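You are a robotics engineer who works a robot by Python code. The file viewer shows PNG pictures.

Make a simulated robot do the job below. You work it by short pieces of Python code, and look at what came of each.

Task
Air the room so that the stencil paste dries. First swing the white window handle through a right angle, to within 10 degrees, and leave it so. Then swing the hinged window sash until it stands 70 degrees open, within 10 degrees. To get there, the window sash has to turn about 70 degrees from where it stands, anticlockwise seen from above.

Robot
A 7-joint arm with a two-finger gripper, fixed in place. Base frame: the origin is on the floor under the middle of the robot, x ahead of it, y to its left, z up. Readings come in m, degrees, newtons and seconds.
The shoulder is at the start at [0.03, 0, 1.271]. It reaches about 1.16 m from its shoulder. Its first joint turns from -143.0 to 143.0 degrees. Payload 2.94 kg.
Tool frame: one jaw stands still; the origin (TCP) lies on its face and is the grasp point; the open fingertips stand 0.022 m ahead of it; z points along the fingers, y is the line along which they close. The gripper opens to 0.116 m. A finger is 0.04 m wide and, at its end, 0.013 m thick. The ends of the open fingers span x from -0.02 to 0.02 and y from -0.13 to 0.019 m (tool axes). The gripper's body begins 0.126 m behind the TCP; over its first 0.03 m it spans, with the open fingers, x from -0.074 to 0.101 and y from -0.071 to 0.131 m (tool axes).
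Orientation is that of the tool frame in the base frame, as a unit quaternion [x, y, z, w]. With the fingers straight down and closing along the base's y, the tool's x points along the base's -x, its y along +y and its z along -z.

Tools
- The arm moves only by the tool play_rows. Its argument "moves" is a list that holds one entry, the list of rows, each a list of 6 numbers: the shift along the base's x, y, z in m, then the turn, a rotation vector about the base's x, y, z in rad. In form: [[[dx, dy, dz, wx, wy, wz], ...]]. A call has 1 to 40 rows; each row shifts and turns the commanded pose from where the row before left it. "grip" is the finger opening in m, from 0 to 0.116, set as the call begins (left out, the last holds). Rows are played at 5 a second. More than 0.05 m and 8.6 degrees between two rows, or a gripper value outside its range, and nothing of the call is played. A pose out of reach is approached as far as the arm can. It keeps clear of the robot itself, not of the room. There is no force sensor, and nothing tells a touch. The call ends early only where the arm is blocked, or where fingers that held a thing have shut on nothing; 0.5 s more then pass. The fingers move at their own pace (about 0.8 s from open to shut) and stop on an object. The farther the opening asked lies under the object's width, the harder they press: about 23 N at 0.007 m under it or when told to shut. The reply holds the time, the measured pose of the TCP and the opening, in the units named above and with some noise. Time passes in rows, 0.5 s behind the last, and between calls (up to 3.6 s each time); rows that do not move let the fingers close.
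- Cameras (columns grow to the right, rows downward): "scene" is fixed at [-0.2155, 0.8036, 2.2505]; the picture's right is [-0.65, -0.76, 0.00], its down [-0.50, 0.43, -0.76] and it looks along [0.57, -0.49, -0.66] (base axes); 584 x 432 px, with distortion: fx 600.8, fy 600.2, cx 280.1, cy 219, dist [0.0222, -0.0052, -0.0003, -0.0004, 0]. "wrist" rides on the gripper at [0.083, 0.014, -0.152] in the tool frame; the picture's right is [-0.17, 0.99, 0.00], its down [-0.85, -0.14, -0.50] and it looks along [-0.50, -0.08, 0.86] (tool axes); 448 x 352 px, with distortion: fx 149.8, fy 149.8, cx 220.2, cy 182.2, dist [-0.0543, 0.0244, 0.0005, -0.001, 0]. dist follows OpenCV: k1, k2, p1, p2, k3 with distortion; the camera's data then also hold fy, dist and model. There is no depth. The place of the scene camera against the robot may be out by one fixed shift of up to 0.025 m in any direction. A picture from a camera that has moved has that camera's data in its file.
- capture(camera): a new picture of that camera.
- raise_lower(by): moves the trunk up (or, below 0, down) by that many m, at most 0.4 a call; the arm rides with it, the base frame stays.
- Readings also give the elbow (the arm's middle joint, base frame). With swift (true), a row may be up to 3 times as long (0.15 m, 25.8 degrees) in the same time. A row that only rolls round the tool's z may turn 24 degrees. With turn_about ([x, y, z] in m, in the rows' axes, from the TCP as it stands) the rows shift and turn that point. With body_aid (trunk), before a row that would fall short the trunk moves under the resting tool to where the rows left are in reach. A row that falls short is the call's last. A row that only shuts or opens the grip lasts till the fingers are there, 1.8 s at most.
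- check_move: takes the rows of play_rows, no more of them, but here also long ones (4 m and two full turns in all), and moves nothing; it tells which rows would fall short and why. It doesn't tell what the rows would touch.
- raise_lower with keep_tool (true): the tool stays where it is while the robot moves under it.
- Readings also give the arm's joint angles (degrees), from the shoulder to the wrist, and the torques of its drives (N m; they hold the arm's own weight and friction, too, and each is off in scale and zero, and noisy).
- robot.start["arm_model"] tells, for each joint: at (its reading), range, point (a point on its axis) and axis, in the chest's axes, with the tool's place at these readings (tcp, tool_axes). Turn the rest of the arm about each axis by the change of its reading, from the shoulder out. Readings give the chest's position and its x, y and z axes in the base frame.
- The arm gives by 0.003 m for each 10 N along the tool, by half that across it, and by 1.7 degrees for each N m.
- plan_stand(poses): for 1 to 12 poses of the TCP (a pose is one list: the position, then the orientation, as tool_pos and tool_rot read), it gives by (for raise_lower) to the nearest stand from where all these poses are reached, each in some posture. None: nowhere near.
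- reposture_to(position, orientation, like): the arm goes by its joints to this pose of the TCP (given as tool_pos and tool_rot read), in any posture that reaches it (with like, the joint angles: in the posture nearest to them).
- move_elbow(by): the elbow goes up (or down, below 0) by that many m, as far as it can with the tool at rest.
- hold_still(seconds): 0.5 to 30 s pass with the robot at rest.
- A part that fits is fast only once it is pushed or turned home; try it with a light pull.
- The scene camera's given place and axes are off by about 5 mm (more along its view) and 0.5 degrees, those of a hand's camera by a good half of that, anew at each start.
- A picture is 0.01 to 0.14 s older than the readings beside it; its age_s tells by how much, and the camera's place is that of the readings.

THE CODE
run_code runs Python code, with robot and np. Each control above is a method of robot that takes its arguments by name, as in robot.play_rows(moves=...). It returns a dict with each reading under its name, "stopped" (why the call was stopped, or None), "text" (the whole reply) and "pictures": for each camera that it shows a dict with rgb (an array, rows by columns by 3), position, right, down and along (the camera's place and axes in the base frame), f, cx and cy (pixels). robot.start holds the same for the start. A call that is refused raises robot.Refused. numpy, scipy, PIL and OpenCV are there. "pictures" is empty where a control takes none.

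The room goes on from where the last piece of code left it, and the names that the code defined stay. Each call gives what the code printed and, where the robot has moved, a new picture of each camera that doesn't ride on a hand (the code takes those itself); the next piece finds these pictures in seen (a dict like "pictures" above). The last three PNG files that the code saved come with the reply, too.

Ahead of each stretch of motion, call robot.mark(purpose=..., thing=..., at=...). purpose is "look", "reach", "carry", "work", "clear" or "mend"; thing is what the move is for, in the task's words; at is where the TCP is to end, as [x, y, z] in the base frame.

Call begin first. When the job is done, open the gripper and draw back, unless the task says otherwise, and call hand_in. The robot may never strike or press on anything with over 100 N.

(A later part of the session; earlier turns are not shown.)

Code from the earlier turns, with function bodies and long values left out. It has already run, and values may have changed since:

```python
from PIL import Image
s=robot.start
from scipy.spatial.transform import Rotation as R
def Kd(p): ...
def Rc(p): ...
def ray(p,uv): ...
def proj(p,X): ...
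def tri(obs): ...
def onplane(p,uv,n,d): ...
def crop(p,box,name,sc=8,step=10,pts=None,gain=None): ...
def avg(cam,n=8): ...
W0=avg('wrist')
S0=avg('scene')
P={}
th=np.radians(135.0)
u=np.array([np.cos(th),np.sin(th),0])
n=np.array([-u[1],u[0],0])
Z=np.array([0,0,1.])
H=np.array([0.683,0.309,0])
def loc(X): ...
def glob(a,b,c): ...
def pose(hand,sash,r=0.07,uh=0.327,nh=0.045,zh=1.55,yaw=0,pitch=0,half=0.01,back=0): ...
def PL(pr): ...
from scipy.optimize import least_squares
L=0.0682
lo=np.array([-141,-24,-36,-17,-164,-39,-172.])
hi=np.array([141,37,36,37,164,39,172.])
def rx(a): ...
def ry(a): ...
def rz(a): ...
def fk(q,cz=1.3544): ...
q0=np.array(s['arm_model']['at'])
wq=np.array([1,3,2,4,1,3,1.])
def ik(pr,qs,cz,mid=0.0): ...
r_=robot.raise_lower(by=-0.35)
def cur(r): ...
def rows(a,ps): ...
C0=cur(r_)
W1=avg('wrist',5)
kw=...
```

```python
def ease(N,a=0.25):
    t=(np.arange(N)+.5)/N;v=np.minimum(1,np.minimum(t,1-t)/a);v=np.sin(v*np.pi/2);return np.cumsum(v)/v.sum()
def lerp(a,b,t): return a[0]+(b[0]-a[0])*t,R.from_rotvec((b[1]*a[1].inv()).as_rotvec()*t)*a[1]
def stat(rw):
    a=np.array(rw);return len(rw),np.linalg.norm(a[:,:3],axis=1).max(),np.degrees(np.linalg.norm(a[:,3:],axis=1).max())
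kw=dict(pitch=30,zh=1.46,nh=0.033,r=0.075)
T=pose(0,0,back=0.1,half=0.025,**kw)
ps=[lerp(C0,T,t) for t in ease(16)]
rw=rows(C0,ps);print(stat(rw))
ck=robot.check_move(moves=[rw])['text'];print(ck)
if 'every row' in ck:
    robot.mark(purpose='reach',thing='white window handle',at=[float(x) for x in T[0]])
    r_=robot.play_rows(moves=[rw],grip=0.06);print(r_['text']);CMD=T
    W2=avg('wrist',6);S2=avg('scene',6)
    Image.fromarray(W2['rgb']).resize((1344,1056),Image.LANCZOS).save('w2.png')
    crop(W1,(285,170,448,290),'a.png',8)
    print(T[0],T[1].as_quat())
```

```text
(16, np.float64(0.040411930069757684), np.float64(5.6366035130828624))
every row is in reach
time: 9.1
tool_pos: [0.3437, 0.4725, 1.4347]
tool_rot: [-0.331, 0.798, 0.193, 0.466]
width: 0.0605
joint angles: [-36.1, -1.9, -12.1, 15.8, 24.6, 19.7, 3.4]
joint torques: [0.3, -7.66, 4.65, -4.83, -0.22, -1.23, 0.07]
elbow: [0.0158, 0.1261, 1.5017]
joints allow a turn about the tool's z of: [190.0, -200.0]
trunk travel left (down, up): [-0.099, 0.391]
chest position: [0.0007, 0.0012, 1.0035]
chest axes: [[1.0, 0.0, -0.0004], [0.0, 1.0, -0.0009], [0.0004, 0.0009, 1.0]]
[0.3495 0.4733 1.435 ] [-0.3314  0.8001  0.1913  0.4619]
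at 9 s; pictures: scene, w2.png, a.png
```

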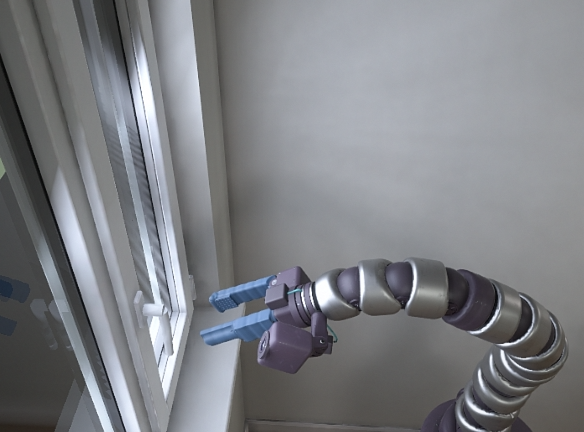

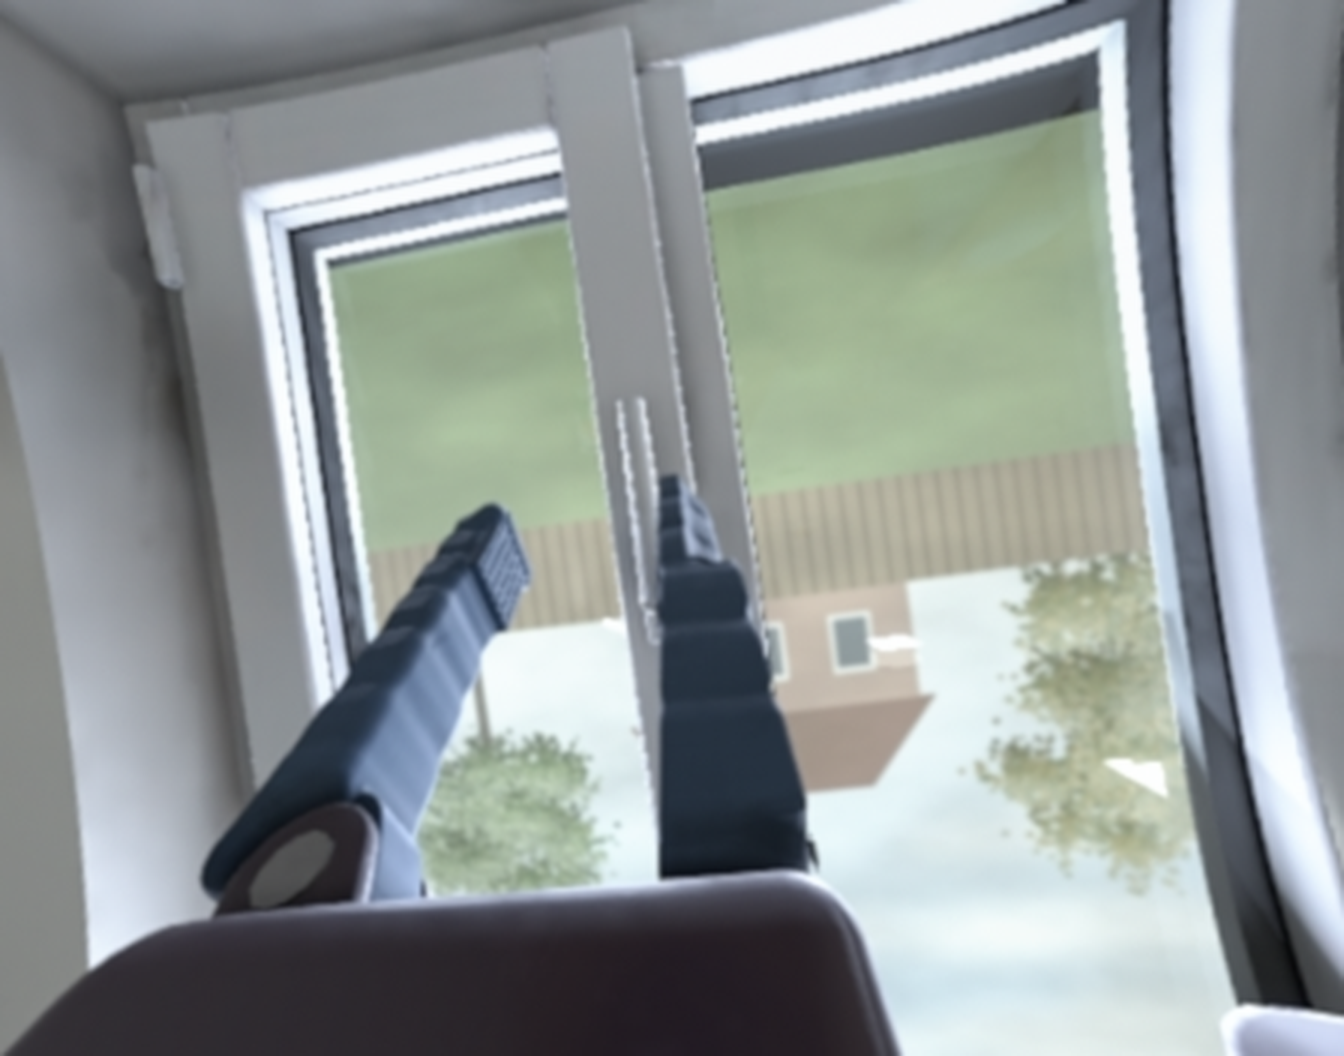

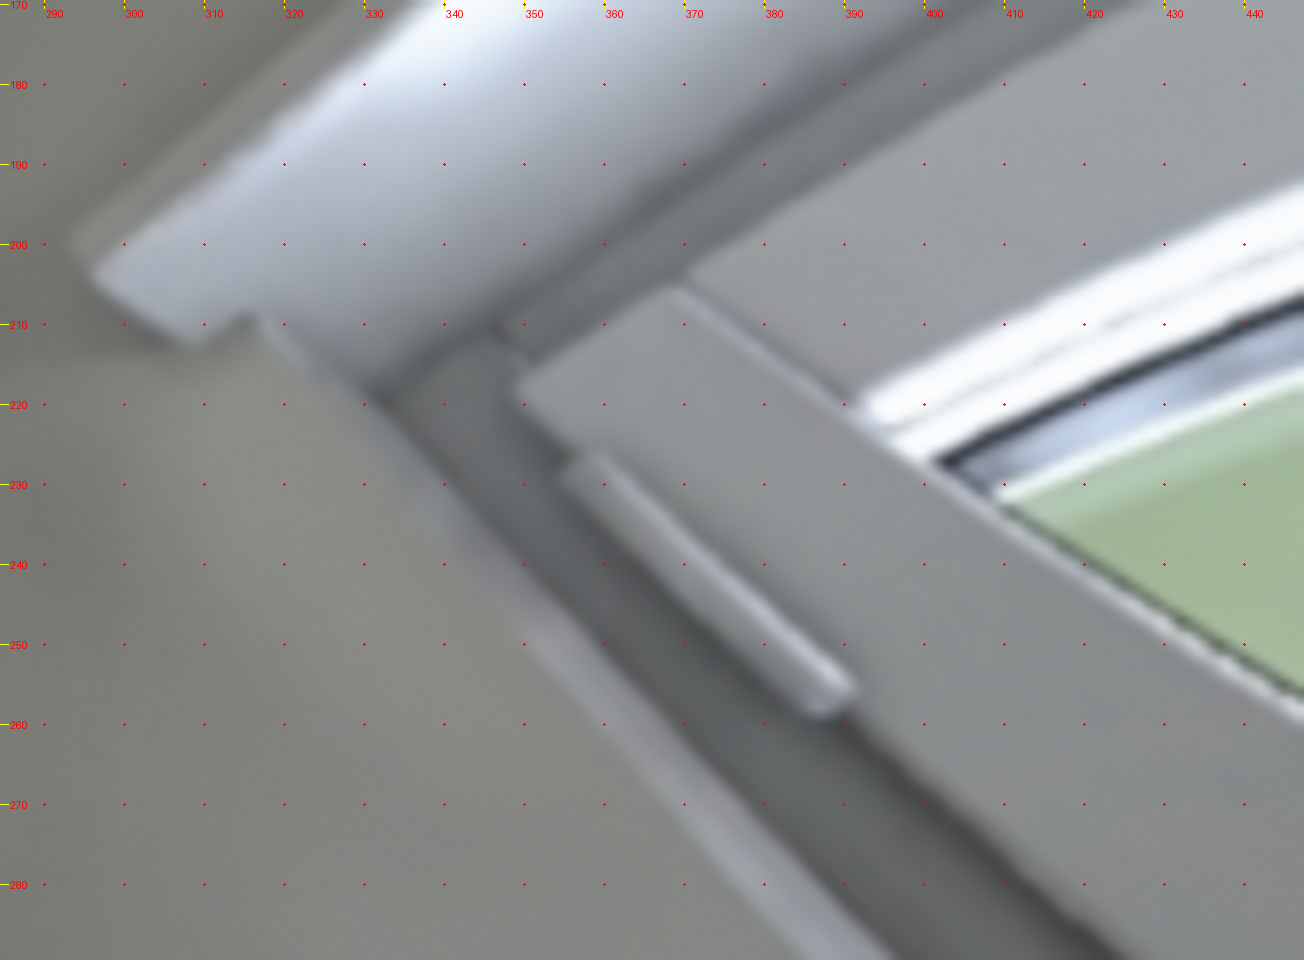

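```python
c=robot.capture(camera='wrist');print(c['text']);print(W2['position'],c['pictures']['wrist']['position'])
crop(W2,(180,115,260,235),'a.png',10,gain=1)
crop(W2,(30,0,240,110),'b.png',7,gain=1)
crop(S2,(125,265,285,365),'c.png',9,gain=1)
```

```text
taken
[0.2134 0.3597 1.4363] [0.2134 0.3597 1.4363]
at 9 s; pictures: a.png, b.png, c.png
```

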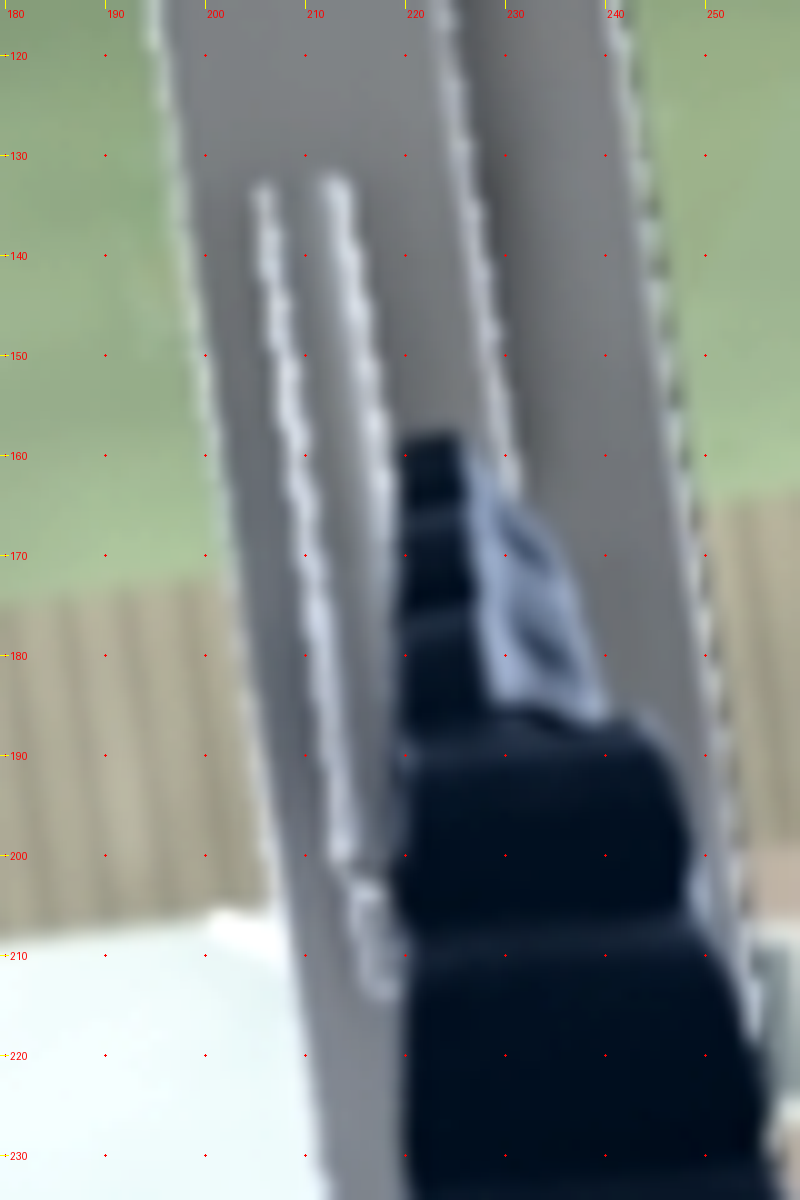

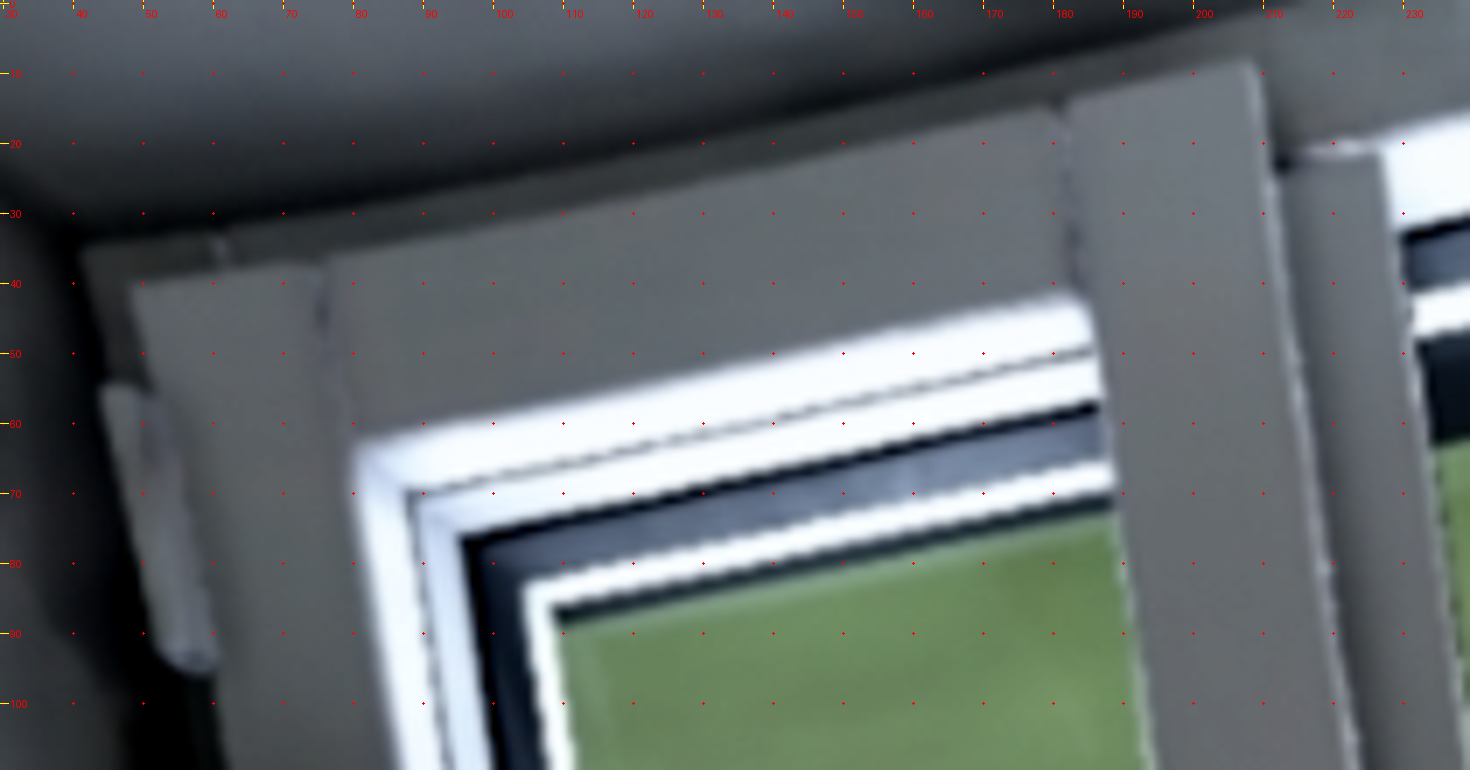

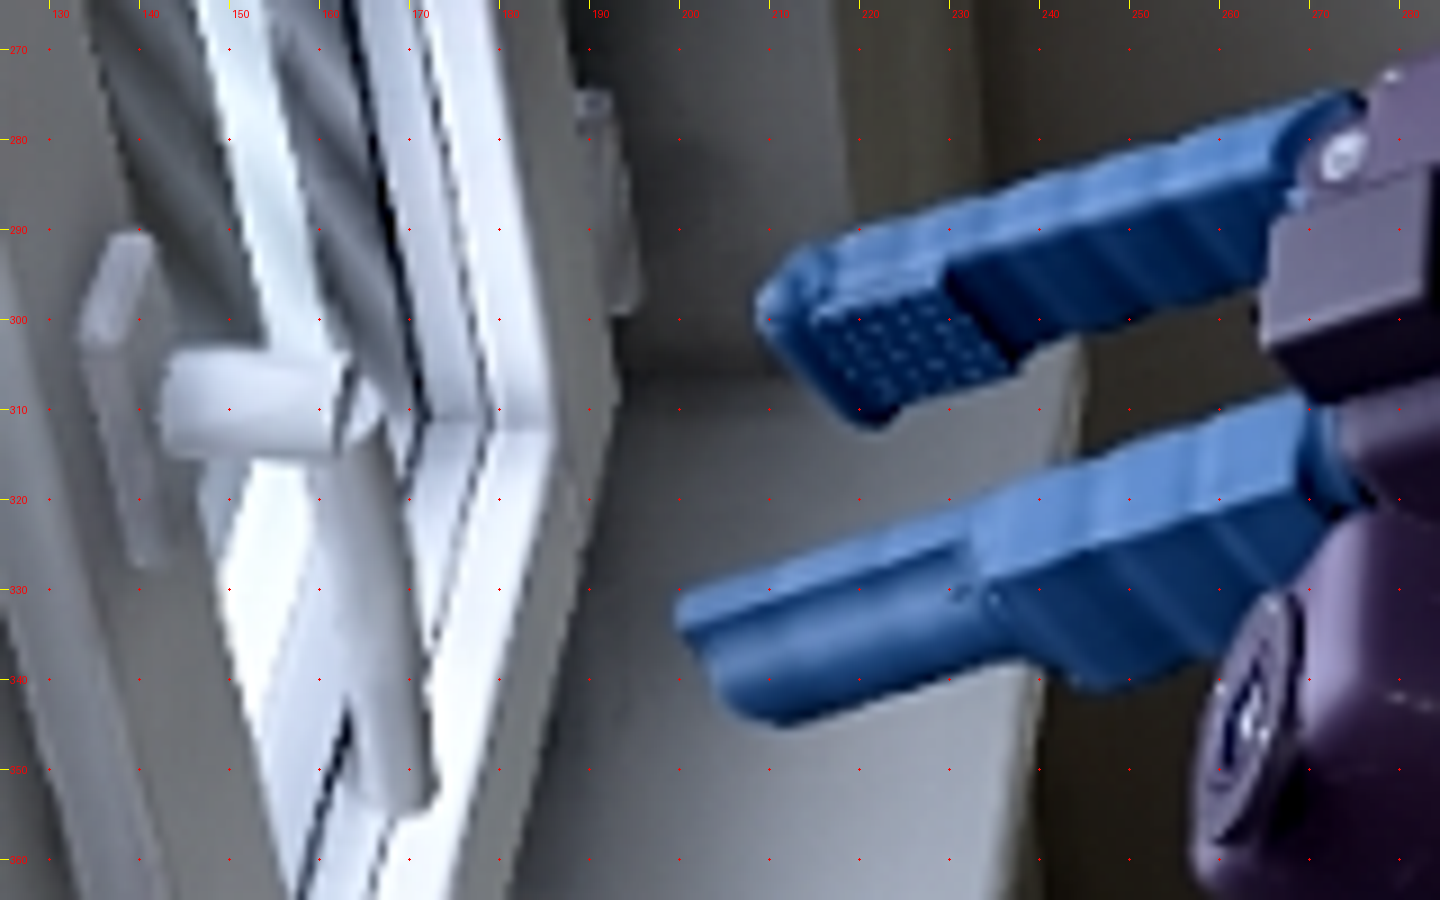

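```python
C2=cur(r_);C1=C0;Cs=cur(s)
views={'S':S0,'0':W0,'1':W1,'2':W2}
obs={'sill':{'S':(243.5,301),'0':(266.3,160),'1':(296,204.3)},
'rev':{'S':(221,306.5),'0':(278,163.7),'1':(316,208.3)},
'ifb':{'S':(186.3,312.3),'0':(312,162.7),'1':(391.5,219.8),'2':(80,63)},
'inb':{'S':(165,400),'0':(363.5,114.2),'2':(184.3,41.5)},
'htop':{'S':(190.3,276.3),'0':(306,176.7),'1':(388.3,256.7),'2':(56.3,93.7)},
'hbot':{'S':(193.3,297.7),'1':(357.5,228),'2':(48,55.3)},
'ofb':{'S':(193,309),'0':(296,166.5),'1':(348.7,217.7),'2':(48,40.3)},
'onb':{'0':(368,99),'2':(208.3,8.2)},
'glass':{'S':(171.7,311),'2':(95,76)},
'bead':{'S':(179,311.5),'2':(87.7,70)},
'tip':{'S':(168.3,351.5),'2':(209.7,132.3)},
'neck':{'S':(163.7,309.3),'2':(218.0,200)}}
def adj(p,d):
    q=dict(p);M=Rc(p);q['position']=np.array(p['position'])+M@d[:3];M=M@R.from_rotvec(d[3:]).as_matrix()
    q['right'],q['down'],q['along']=M.T;return q
fing=[(Cs,(0.019,0.004,0.021),(384,153.3)),(Cs,(-0.019,0.006,0.021),(370.2,146.5)),(C2,(-0.019,0.0,0.021),(199.6,331)),(C2,(-0.019,0.007,0.021),(199.8,334.7))]
def ba(obs,views):
    names=list(obs)
    X0=np.array([tri([(views[v],uv) for v,uv in obs[k].items()])[0] for k in names])
    def un(x): return {v:adj(p,x[:6] if v=='S' else x[6:12]) for v,p in views.items()},dict(zip(names,x[12:].reshape(-1,3)))
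    def f(x):
        V,X=un(x);r=[]
        for k in names:
            for v,uv in obs[k].items(): r+=list((proj(V[v],X[k])[0]-uv)/0.8)
        for c,pt,uv in fing: r+=list((proj(V['S'],c[0]+c[1].apply(pt))[0]-uv)/1.2)
        r+=list(x[:3]/0.012)+list(x[3:6]/np.radians(.5))+list(x[6:9]/0.003)+list(x[9:12]/np.radians(.3))
        r+=list((X['htop']-X['hbot'])[:2]/0.001)+[(X['ifb']-X['inb'])[2]/0.001,(X['ofb']-X['onb'])[2]/0.001]
        return np.array(r)
    r=least_squares(f,np.r_[np.zeros(12),X0.ravel()],x_scale=0.01,loss='soft_l1')
    print('rms',np.sqrt(np.mean(r.fun**2)),np.abs(r.fun).max(),r.x[:12]);return r.x[:12],*un(r.x)
cal,V,X=ba(obs,views)
for k in X: print(k,X[k],loc(X[k]),[ (proj(V[v],X[k])[0]-uv).round(1) for v,uv in obs[k].items()])
for c,pt,uv in fing: print(proj(V['S'],c[0]+c[1].apply(pt))[0]-uv)
print('tcp',loc(C2[0]),'cmd',loc(T[0]))
print('cam from pose',C2[0]+C2[1].apply([0.083,0.014,-0.152]),W2['position'])
```

```text
rms 0.5450899226154102 2.1028385527266025 [-0.0068 -0.009  -0.0092 -0.0109  0.0039  0.007  -0.0024  0.0019 -0.0018
 -0.0007  0.0067 -0.0039]
sill [0.6528 0.1871 1.0277] [-0.0649  0.1075  1.0277] [array([0.2, 0.4]), array([-0.3,  0.6]), array([0.2, 0.1])]
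rev [0.6743 0.2466 1.0338] [-0.038   0.0503  1.0338] [array([-0.,  0.]), array([ 0.1, -0.4]), array([-0.1,  0.3])]
ifb [0.6465 0.3643 1.1296] [ 0.0649 -0.0133  1.1296] [array([-0.1, -0.1]), array([ 0.4, -0.5]), array([-0.2, -0. ]), array([-0.1,  0.1])]
inb [0.4768 0.5345 1.1296] [ 0.3052 -0.0136  1.1296] [array([0.1, 0.6]), array([0.9, 0.2]), array([-1.1,  0.1])]
htop [0.6877 0.3164 1.1899] [ 0.0019 -0.0086  1.1899] [array([-0. , -0.1]), array([1.2, 1.7]), array([ 0.1, -0.2]), array([-0.3, -0.3])]
hbot [0.6877 0.3164 1.1095] [ 0.0019 -0.0085  1.1095] [array([0.2, 0.3]), array([-0.2, -0.4]), array([-0. ,  0.7])]
ofb [0.6888 0.3222 1.072 ] [ 0.0052 -0.0134  1.072 ] [array([-0.2, -0.4]), array([0.2, 0.3]), array([ 0.1, -0. ]), array([ 0.1, -0.5])]
onb [0.4327 0.5798 1.072 ] [ 0.3685 -0.0145  1.072 ] [array([-0.1, -0.3]), array([-0. ,  0.1])]
glass [0.6713 0.389  1.1324] [ 0.0649 -0.0483  1.1324] [array([ 0. , -0.2]), array([ 0.2, -0.2])]
bead [0.6593 0.3763 1.131 ] [ 0.0644 -0.0308  1.131 ] [array([ 0. , -0.1]), array([ 0.1, -0.1])]
tip [0.4246 0.5283 1.3482] [0.3377 0.0276 1.3482] [array([0. , 0.7]), array([-0.4,  0.4])]
neck [0.4195 0.5228 1.4705] [0.3375 0.0352 1.4705] [array([ 0.1, -0.2]), array([ 0.2, -0.2])]
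[0.5846 0.6475]
[-0.2606 -0.1762]
[-0.1712 -0.7676]
[-1.0602 -1.1639]
tcp [0.3555 0.1243 1.4347] cmd [0.352  0.1196 1.435 ]
cam from pose [0.2114 0.3599 1.4371] [0.2134 0.3597 1.4363]
at 9 s; pictures: none, as the robot has not moved
```

```python
for uv in[(163.1,320),(165.3,332),(167.5,345),(144,309.3),(153,309.4)]: print(loc(onplane(V['S'],uv,u,H@u+0.3373)))
H=np.array([0.6877,0.3164,0]);th=np.radians(134.9)
u=np.array([np.cos(th),np.sin(th),0]);n=np.array([-u[1],u[0],0])
for k in('tip','neck','inb','onb'):print(k,loc(X[k]))
kw=dict(pitch=30,zh=1.470,nh=0.0405,uh=0.3353,r=0.078)
# best estimate of the present pose: mean of command and readings
A=((T[0]+C2[0]+(W2['position']-C2[1].apply([0.083,0.014,-0.152])))/3,lerp(T,C2,0.5)[1])
G=pose(0,0,half=0.016,back=0.003,**kw)
ps=[lerp(A,G,t) for t in ease(7,0.35)]
rw=rows(A,ps);print(stat(rw))
robot.mark(purpose='reach',thing='white window handle',at=[float(x) for x in G[0]])
r_=robot.play_rows(moves=[rw],grip=0.045);print(r_['text'])
C3=cur(r_);print(loc(C3[0]),loc(G[0]),np.degrees((C3[1]*G[1].inv()).as_rotvec()))
W3=avg('wrist',6);S3=avg('scene',6)
print(loc(W3['position']-C3[1].apply([0.083,0.014,-0.152])))
lev=[glob(0.3353,0.0385,z) for z in(1.47,1.43,1.39,1.348)]
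crop(W3,(130,70,310,290),'a.png',5,gain=1,pts=proj(adj(W3,cal[6:]),lev))
crop(S3,(115,275,245,375),'b.png',9,gain=1,pts=proj(V['S'],lev+[C3[0]]))
```

```text
[0.3373 0.0301 1.4406]
[0.3373 0.0296 1.4071]
[0.3373 0.0287 1.3693]
[0.3373 0.0006 1.467 ]
[0.3373 0.0163 1.4679]
tip [0.3358 0.0368 1.3482]
neck [0.3355 0.0443 1.4705]
inb [ 0.3033 -0.0046  1.1296]
onb [ 0.3666 -0.0053  1.072 ]
(7, np.float64(0.018488029762838632), np.float64(0.05748044536529061))
time: 11.5
tool_pos: [0.4106, 0.5349, 1.3943]
tool_rot: [-0.331, 0.801, 0.189, 0.463]
width: 0.0452
joint angles: [-33.9, 2.3, -13.1, 13.8, 23.2, 18.1, 5.6]
joint torques: [0.3, -10.86, 5.47, -5.68, -0.21, -1.22, 0.07]
elbow: [0.0815, 0.1831, 1.4841]
joints allow a turn about the tool's z of: [170.0, -190.0]
trunk travel left (down, up): [-0.099, 0.391]
chest position: [0.001, 0.0016, 1.0035]
chest axes: [[1.0, 0.0, -0.0007], [0.0, 1.0, -0.0013], [0.0007, 0.0013, 1.0]]
[0.3504 0.042  1.3943] [0.3513 0.0431 1.3935] [-0.1722 -0.1294 -0.119 ]
[0.3498 0.0421 1.3941]
at 11 s; pictures: scene, a.png, b.png
```

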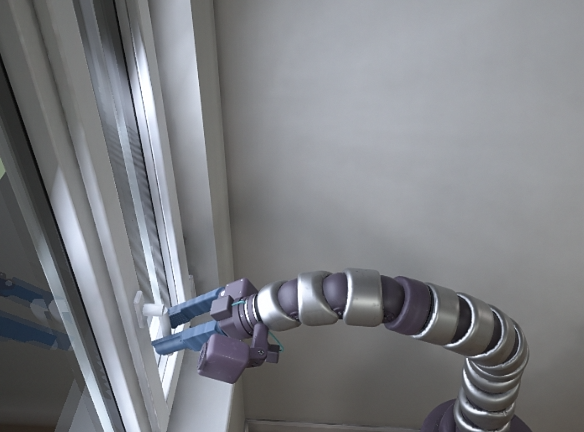

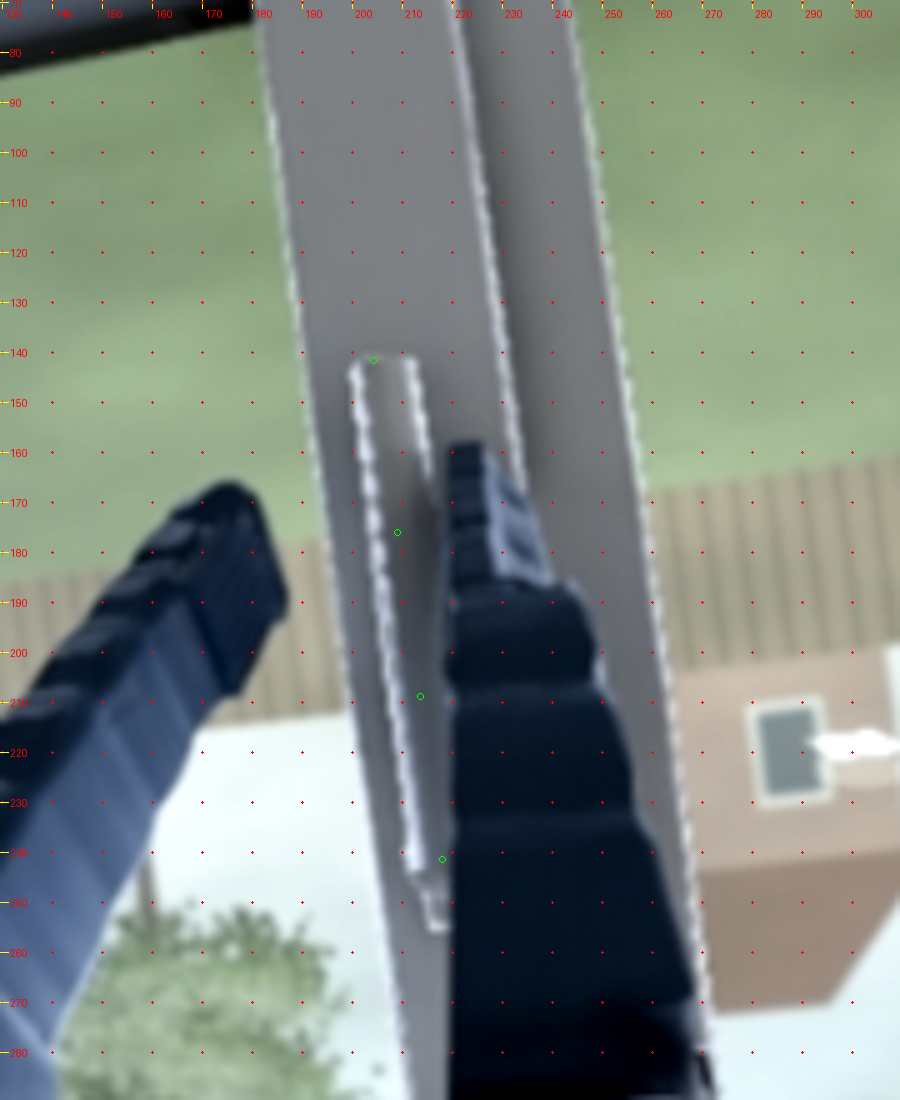

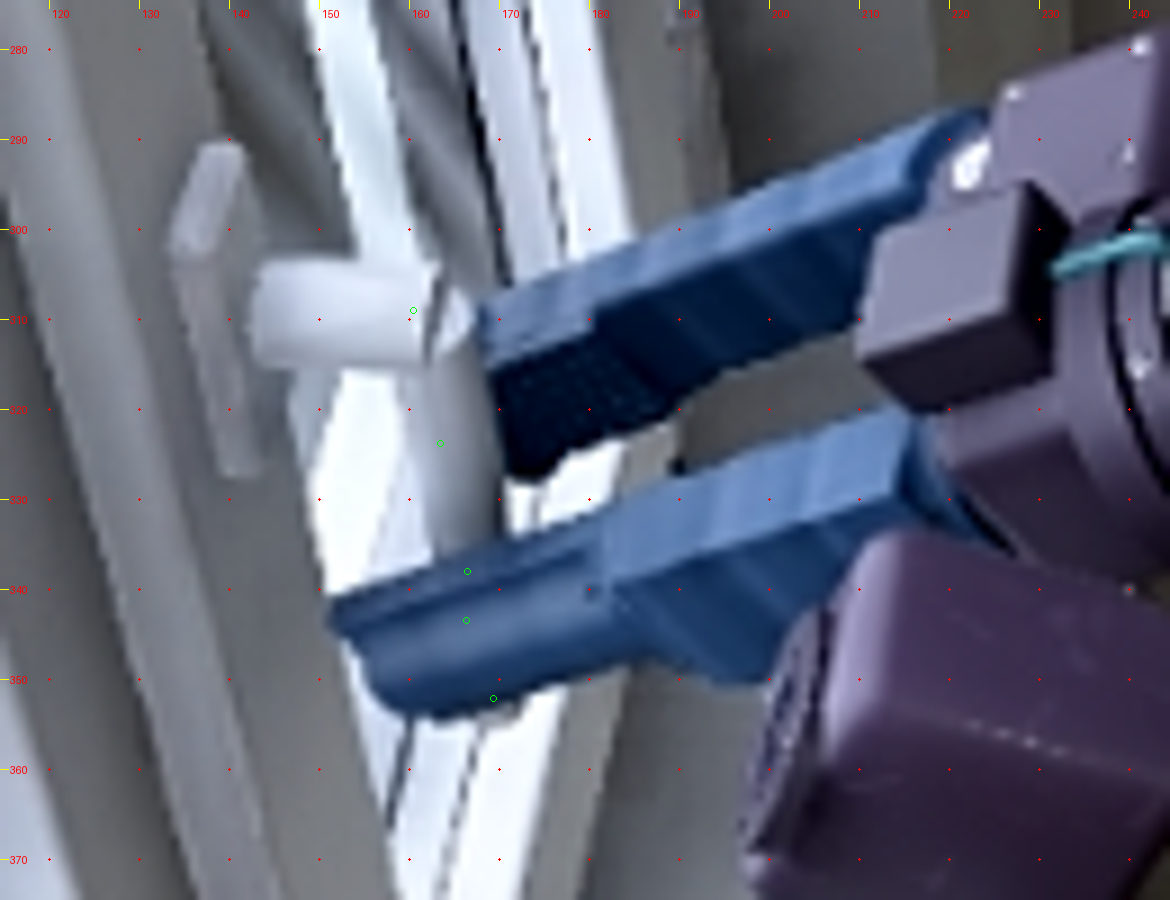

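```python
V3=adj(W3,cal[6:])
Pc=(W3['position']-C3[1].apply([0.083,0.014,-0.152]),C3[1])
def tl(Xx,c=Pc): return c[1].inv().apply(Xx-c[0])
xt=Pc[1].apply([1,0,0])
for nm,uv,x in[('mov tip +x',(179,167.5),.019),('mov tip -x',(187,189),-.019),('pad back +x',(167,189),.019),('pad back -x',(177,208),-.019),('fix tip +x',(219.3,158),.019)]:
    print(nm,tl(onplane(V3,uv,xt,xt@Pc[0]+x)),tl(onplane(W3,uv,xt,xt@Pc[0]+x)))
print(tl(tri([(V3,(179,167.5)),(V['S'],(172,327.5))])[0]),tl(tri([(V3,(177,208)),(V['S'],(181,310))])[0]))
obs['tip']['3']=(206,140.8);views['3']=W3
cal,V,X=ba(obs,views)
for k in('tip','neck','htop','inb','onb','ifb'):print(k,loc(X[k]))
print(tl(X['tip']))
for uv in[(199.3,145),(213.5,145),(203,178),(207.7,215),(211,242)]: print(tl(onplane(V['3'],uv,n,H@n+0.0385)),loc(onplane(V['3'],uv,n,H@n+0.0385)))
```

```text
mov tip +x [ 0.019  -0.0464  0.004 ] [ 0.019  -0.0458  0.0087]
mov tip -x [-0.019  -0.0499  0.0172] [-0.019  -0.0494  0.0212]
pad back +x [ 0.019  -0.0465 -0.042 ] [ 0.019  -0.0456 -0.0382]
pad back -x [-0.019  -0.0543 -0.0218] [-0.019  -0.0536 -0.0182]
fix tip +x [0.019  0.001  0.0141] [0.019  0.0023 0.0183]
[ 0.0156 -0.0497  0.0122] [-0.0145 -0.0523 -0.0293]
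rms 0.5598686654747791 2.1638902391130443 [-0.0064 -0.0087 -0.0098 -0.0106  0.0035  0.0072 -0.0027  0.0021 -0.0016
 -0.0003  0.0072 -0.0036]
tip [0.3366 0.0366 1.3475]
neck [0.3355 0.0442 1.4705]
htop [-0.0002 -0.0004  1.1898]
inb [ 0.3034 -0.0048  1.1295]
onb [ 0.3666 -0.0055  1.0719]
ifb [ 0.0628 -0.005   1.1295]
[ 0.0377 -0.0131  0.0281]
[ 0.0353 -0.0211  0.0246] [0.3286 0.0385 1.3513]
[ 0.0329 -0.004   0.0231] [0.3457 0.0385 1.3541]
[ 0.0005 -0.0222  0.0044] [0.3276 0.0385 1.3916]
[-0.0385 -0.023  -0.0181] [0.327  0.0385 1.4366]
[-0.0673 -0.0238 -0.0347] [0.3264 0.0385 1.4698]
at 11 s; pictures: none, as the robot has not moved
```

```python
d=-0.0042*u-0.0055*n-0.003*Z
G2=(Pc[0]+d,Pc[1])
robot.mark(purpose='reach',thing='white window handle',at=[float(x) for x in G2[0]])
rw=[[float(x) for x in np.r_[d/2,0,0,0]]]*2+[[0.]*6]*2
r_=robot.play_rows(moves=[rw],grip=0.0);print(r_['text'])
C4=cur(r_)
W4=avg('wrist',5);S4=avg('scene',5)
print(loc(C4[0]),loc(W4['position']-C4[1].apply([0.083,0.014,-0.152])),loc(G2[0]),np.degrees((C4[1]*G[1].inv()).as_rotvec()))
crop(W4,(130,70,310,290),'a.png',5,gain=1)
crop(S4,(115,275,245,375),'b.png',9,gain=1)
```

```text
time: 12.3
tool_pos: [0.4152, 0.5343, 1.3927]
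tool_rot: [-0.331, 0.801, 0.189, 0.461]
width: 0.0167
joint angles: [-33.8, 2.6, -12.9, 13.7, 23.0, 18.0, 5.3]
joint torques: [0.56, -7.85, 4.94, -4.84, -0.19, -2.77, 0.09]
elbow: [0.0871, 0.1857, 1.4813]
joints allow a turn about the tool's z of: [170.0, -190.0]
trunk travel left (down, up): [-0.099, 0.391]
chest position: [0.0007, 0.0011, 1.0035]
chest axes: [[1.0, 0.0001, -0.0004], [-0.0001, 1.0, -0.0009], [0.0004, 0.0009, 1.0]]
[0.3467 0.0392 1.3927] [0.3458 0.0379 1.3914] [0.3456 0.0366 1.3911] [-0.2482  0.054  -0.0754]
at 12 s; pictures: scene, a.png, b.png
```

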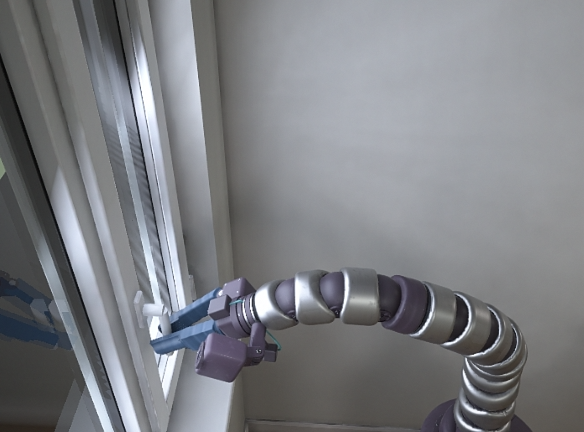

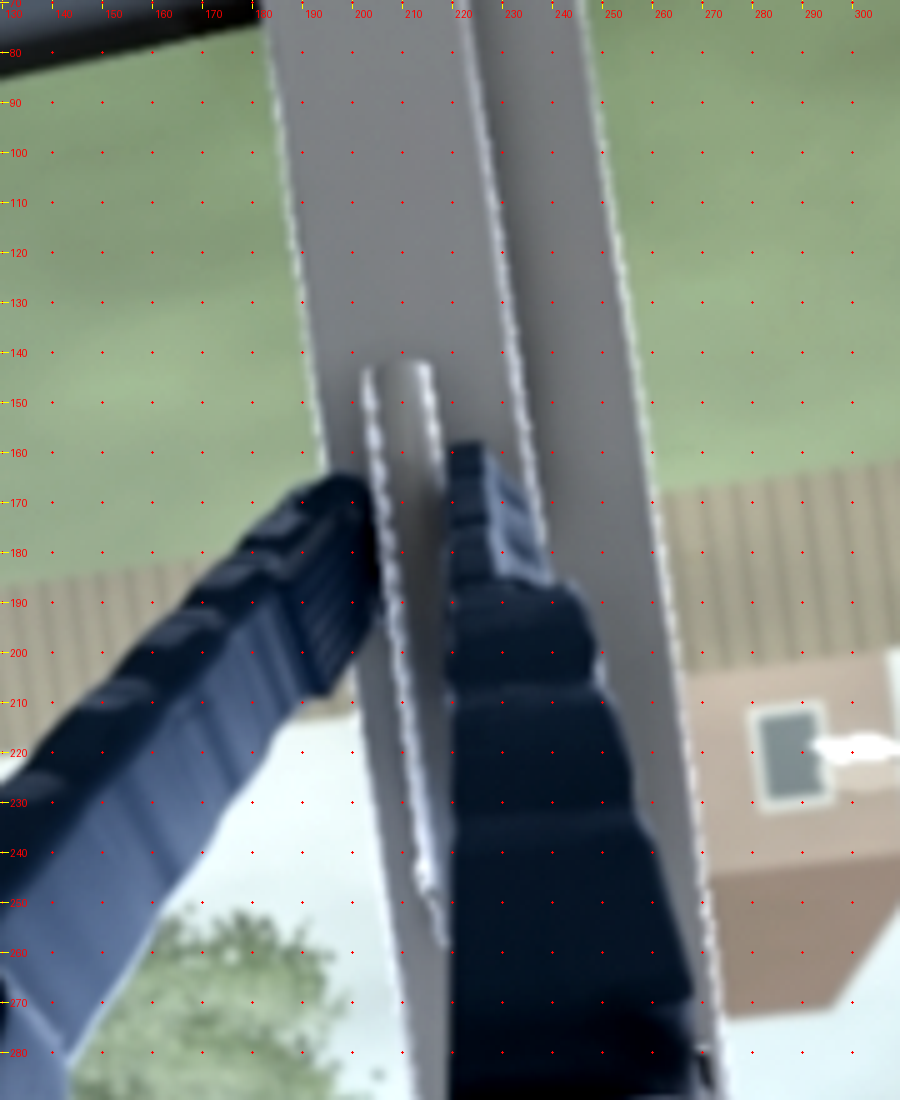

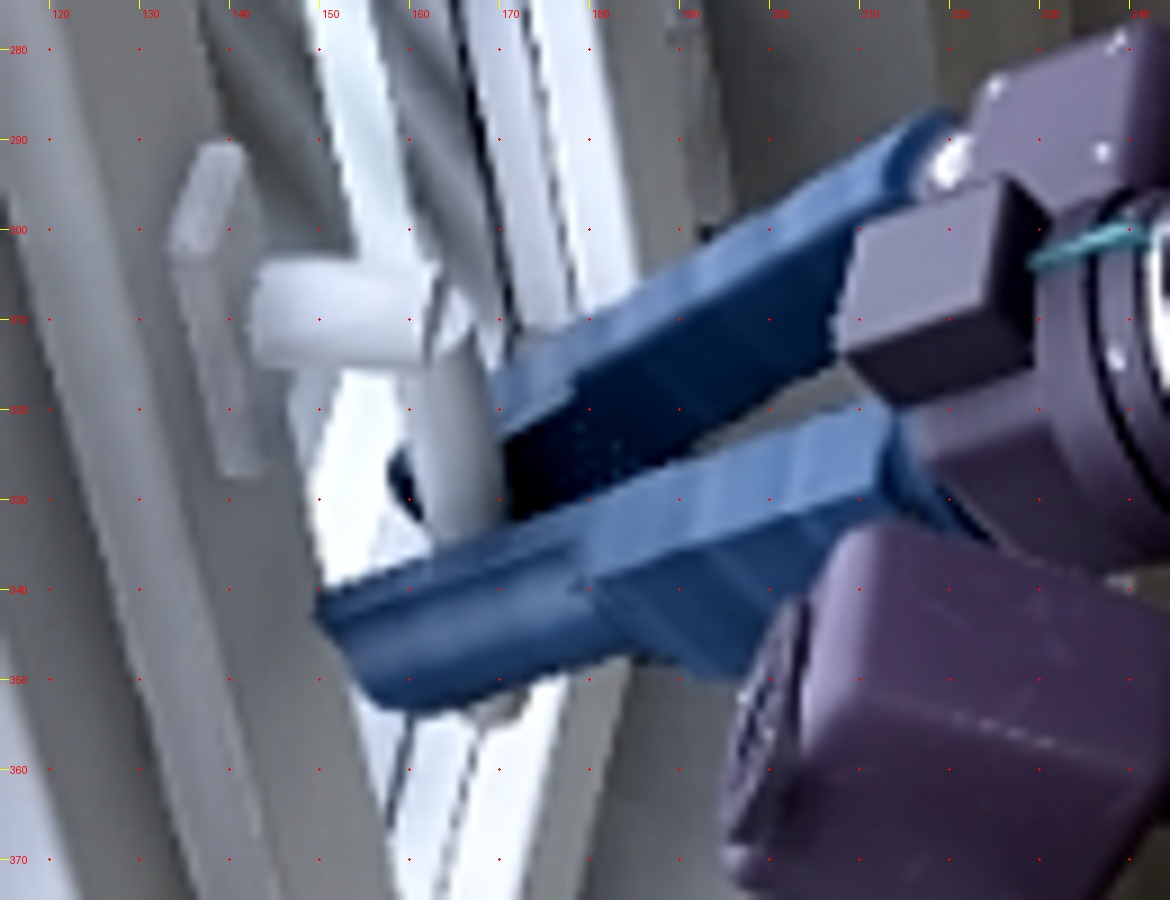

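```python
Cp=glob(0.3365,0.038,1.469)
B=((G2[0]+C4[0])/2,G[1])
def hp(a):
    Rh=R.from_rotvec(n*np.radians(a));return Cp+Rh.apply(B[0]-Cp),Rh*B[1]
def rep(r,Tg):
    c=cur(r);e=Tg[1].inv().apply(c[0]-Tg[0]);er=np.degrees((Tg[1].inv()*c[1]).as_rotvec())
    print('t',r['time'],'err tool',e,'rot',er.round(1),'w',r['width'],r['stopped'],r['joint angles'],r['joint torques']);return e,er
print(robot.check_move(moves=[rows(B,[hp(a) for a in range(6,91,6)])])['text'])
robot.mark(purpose='work',thing='white window handle',at=[float(x) for x in hp(90)[0]])
r_=robot.play_rows(moves=[rows(B,[hp(a) for a in(2,5,8)])]);e,er=rep(r_,hp(8));HA=8
if np.linalg.norm(e)<0.0055 and not r_['stopped']:
    r_=robot.play_rows(moves=[rows(hp(8),[hp(8+82*t) for t in ease(16,0.2)])]);e,er=rep(r_,hp(90));HA=90
print(r_['text'])
W5=avg('wrist',5);S5=avg('scene',5)
Image.fromarray(W5['rgb']).resize((1344,1056),Image.LANCZOS).save('a.png')
crop(S5,(115,235,245,355),'b.png',8,gain=1,pts=proj(V['S'],[Cp+R.from_rotvec(n*np.radians(HA)).apply(-Z*l) for l in(0,0.04,0.08,0.122)]))
```

```text
every row is in reach
t 13.3 err tool [-0.0007  0.0131 -0.001 ] rot [-1.4 -0.1  1.1] w 0.0173 None [-33.2, 2.4, -13.9, 13.6, 21.4, 18.1, 2.5] [14.23, -7.03, 14.74, 15.31, -7.93, -0.26, -0.66]
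time: 13.3
tool_pos: [0.4145, 0.5361, 1.3906]
tool_rot: [-0.36, 0.787, 0.149, 0.479]
width: 0.0173
joint angles: [-33.2, 2.4, -13.9, 13.6, 21.4, 18.1, 2.5]
joint torques: [14.23, -7.03, 14.74, 15.31, -7.93, -0.26, -0.66]
elbow: [0.0756, 0.1889, 1.4831]
joints allow a turn about the tool's z of: [180.0, -190.0]
trunk travel left (down, up): [-0.099, 0.391]
chest position: [-0.0018, 0.0043, 1.0027]
chest axes: [[1.0, 0.0013, 0.0014], [-0.0013, 1.0, -0.0035], [-0.0014, 0.0035, 1.0]]
at 13 s; pictures: scene, a.png, b.png
```

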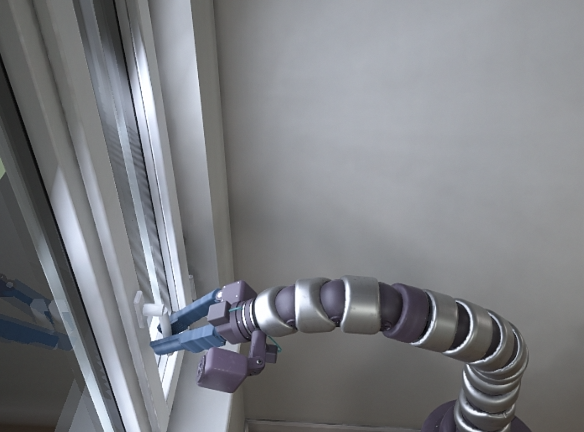

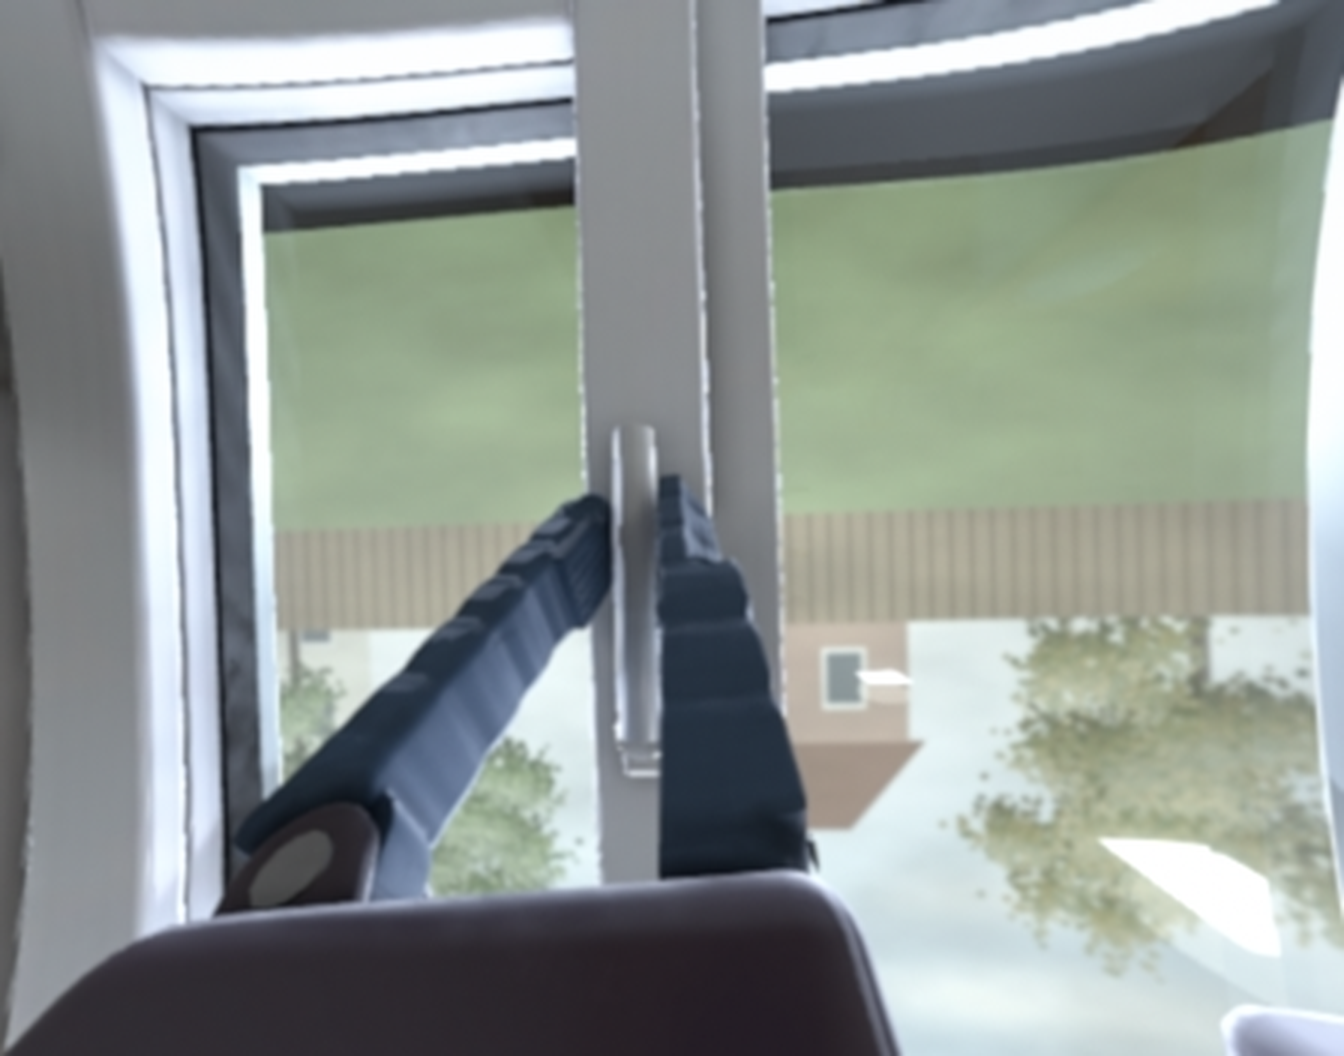

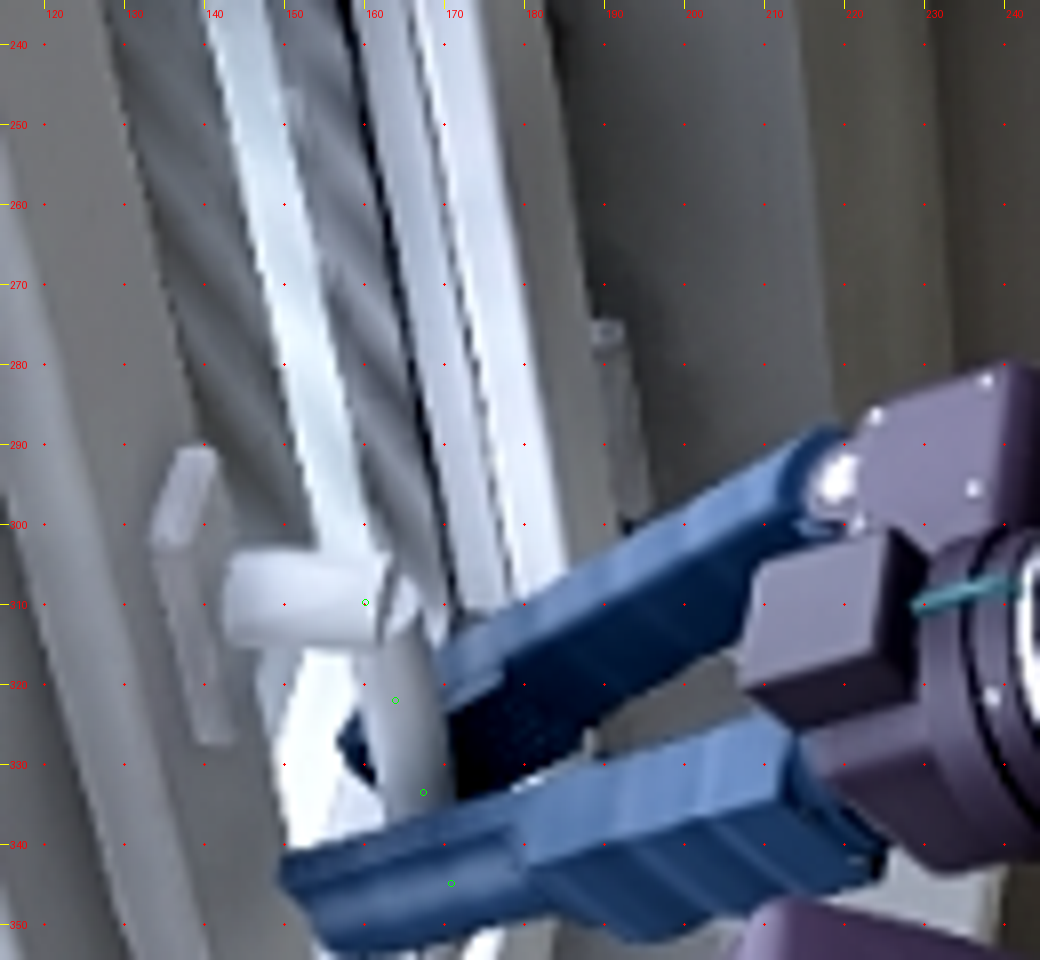

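```python
print(robot.check_move(moves=[rows(hp(8),[hp(-a) for a in range(0,91,6)])])['text'])
robot.mark(purpose='work',thing='white window handle',at=[float(x) for x in hp(-90)[0]])
r_=robot.play_rows(moves=[rows(hp(8),[hp(a) for a in(4,0,-4,-8)])]);e,er=rep(r_,hp(-8));HA=-8
W5=avg('wrist',5);S5=avg('scene',5)
print(r_['text'])
Image.fromarray(W5['rgb']).resize((1344,1056),Image.LANCZOS).save('a.png')
crop(S5,(115,275,245,385),'b.png',8,gain=1,pts=proj(V['S'],[Cp+R.from_rotvec(n*np.radians(HA)).apply(-Z*l) for l in(0,0.04,0.08,0.122)]))
```

```text
every row is in reach
t 14.5 err tool [-0.0016 -0.0064 -0.003 ] rot [ 1.1  0.5 -1.2] w 0.0206 None [-35.0, 2.7, -11.6, 13.9, 24.5, 17.9, 8.1] [-10.77, -11.01, -2.24, -24.71, 6.13, -5.45, 0.51]
time: 14.5
tool_pos: [0.4125, 0.5363, 1.396]
tool_rot: [-0.303, 0.813, 0.233, 0.44]
width: 0.0206
joint angles: [-35.0, 2.7, -11.6, 13.9, 24.5, 17.9, 8.1]
joint torques: [-10.77, -11.01, -2.24, -24.71, 6.13, -5.45, 0.51]
elbow: [0.0913, 0.1783, 1.4845]
joints allow a turn about the tool's z of: [170.0, -200.0]
trunk travel left (down, up): [-0.099, 0.391]
chest position: [0.0023, -0.0008, 1.0036]
chest axes: [[1.0, -0.0015, -0.002], [0.0015, 1.0, 0.0015], [0.002, -0.0015, 1.0]]
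at 15 s; pictures: scene, a.png, b.png
```

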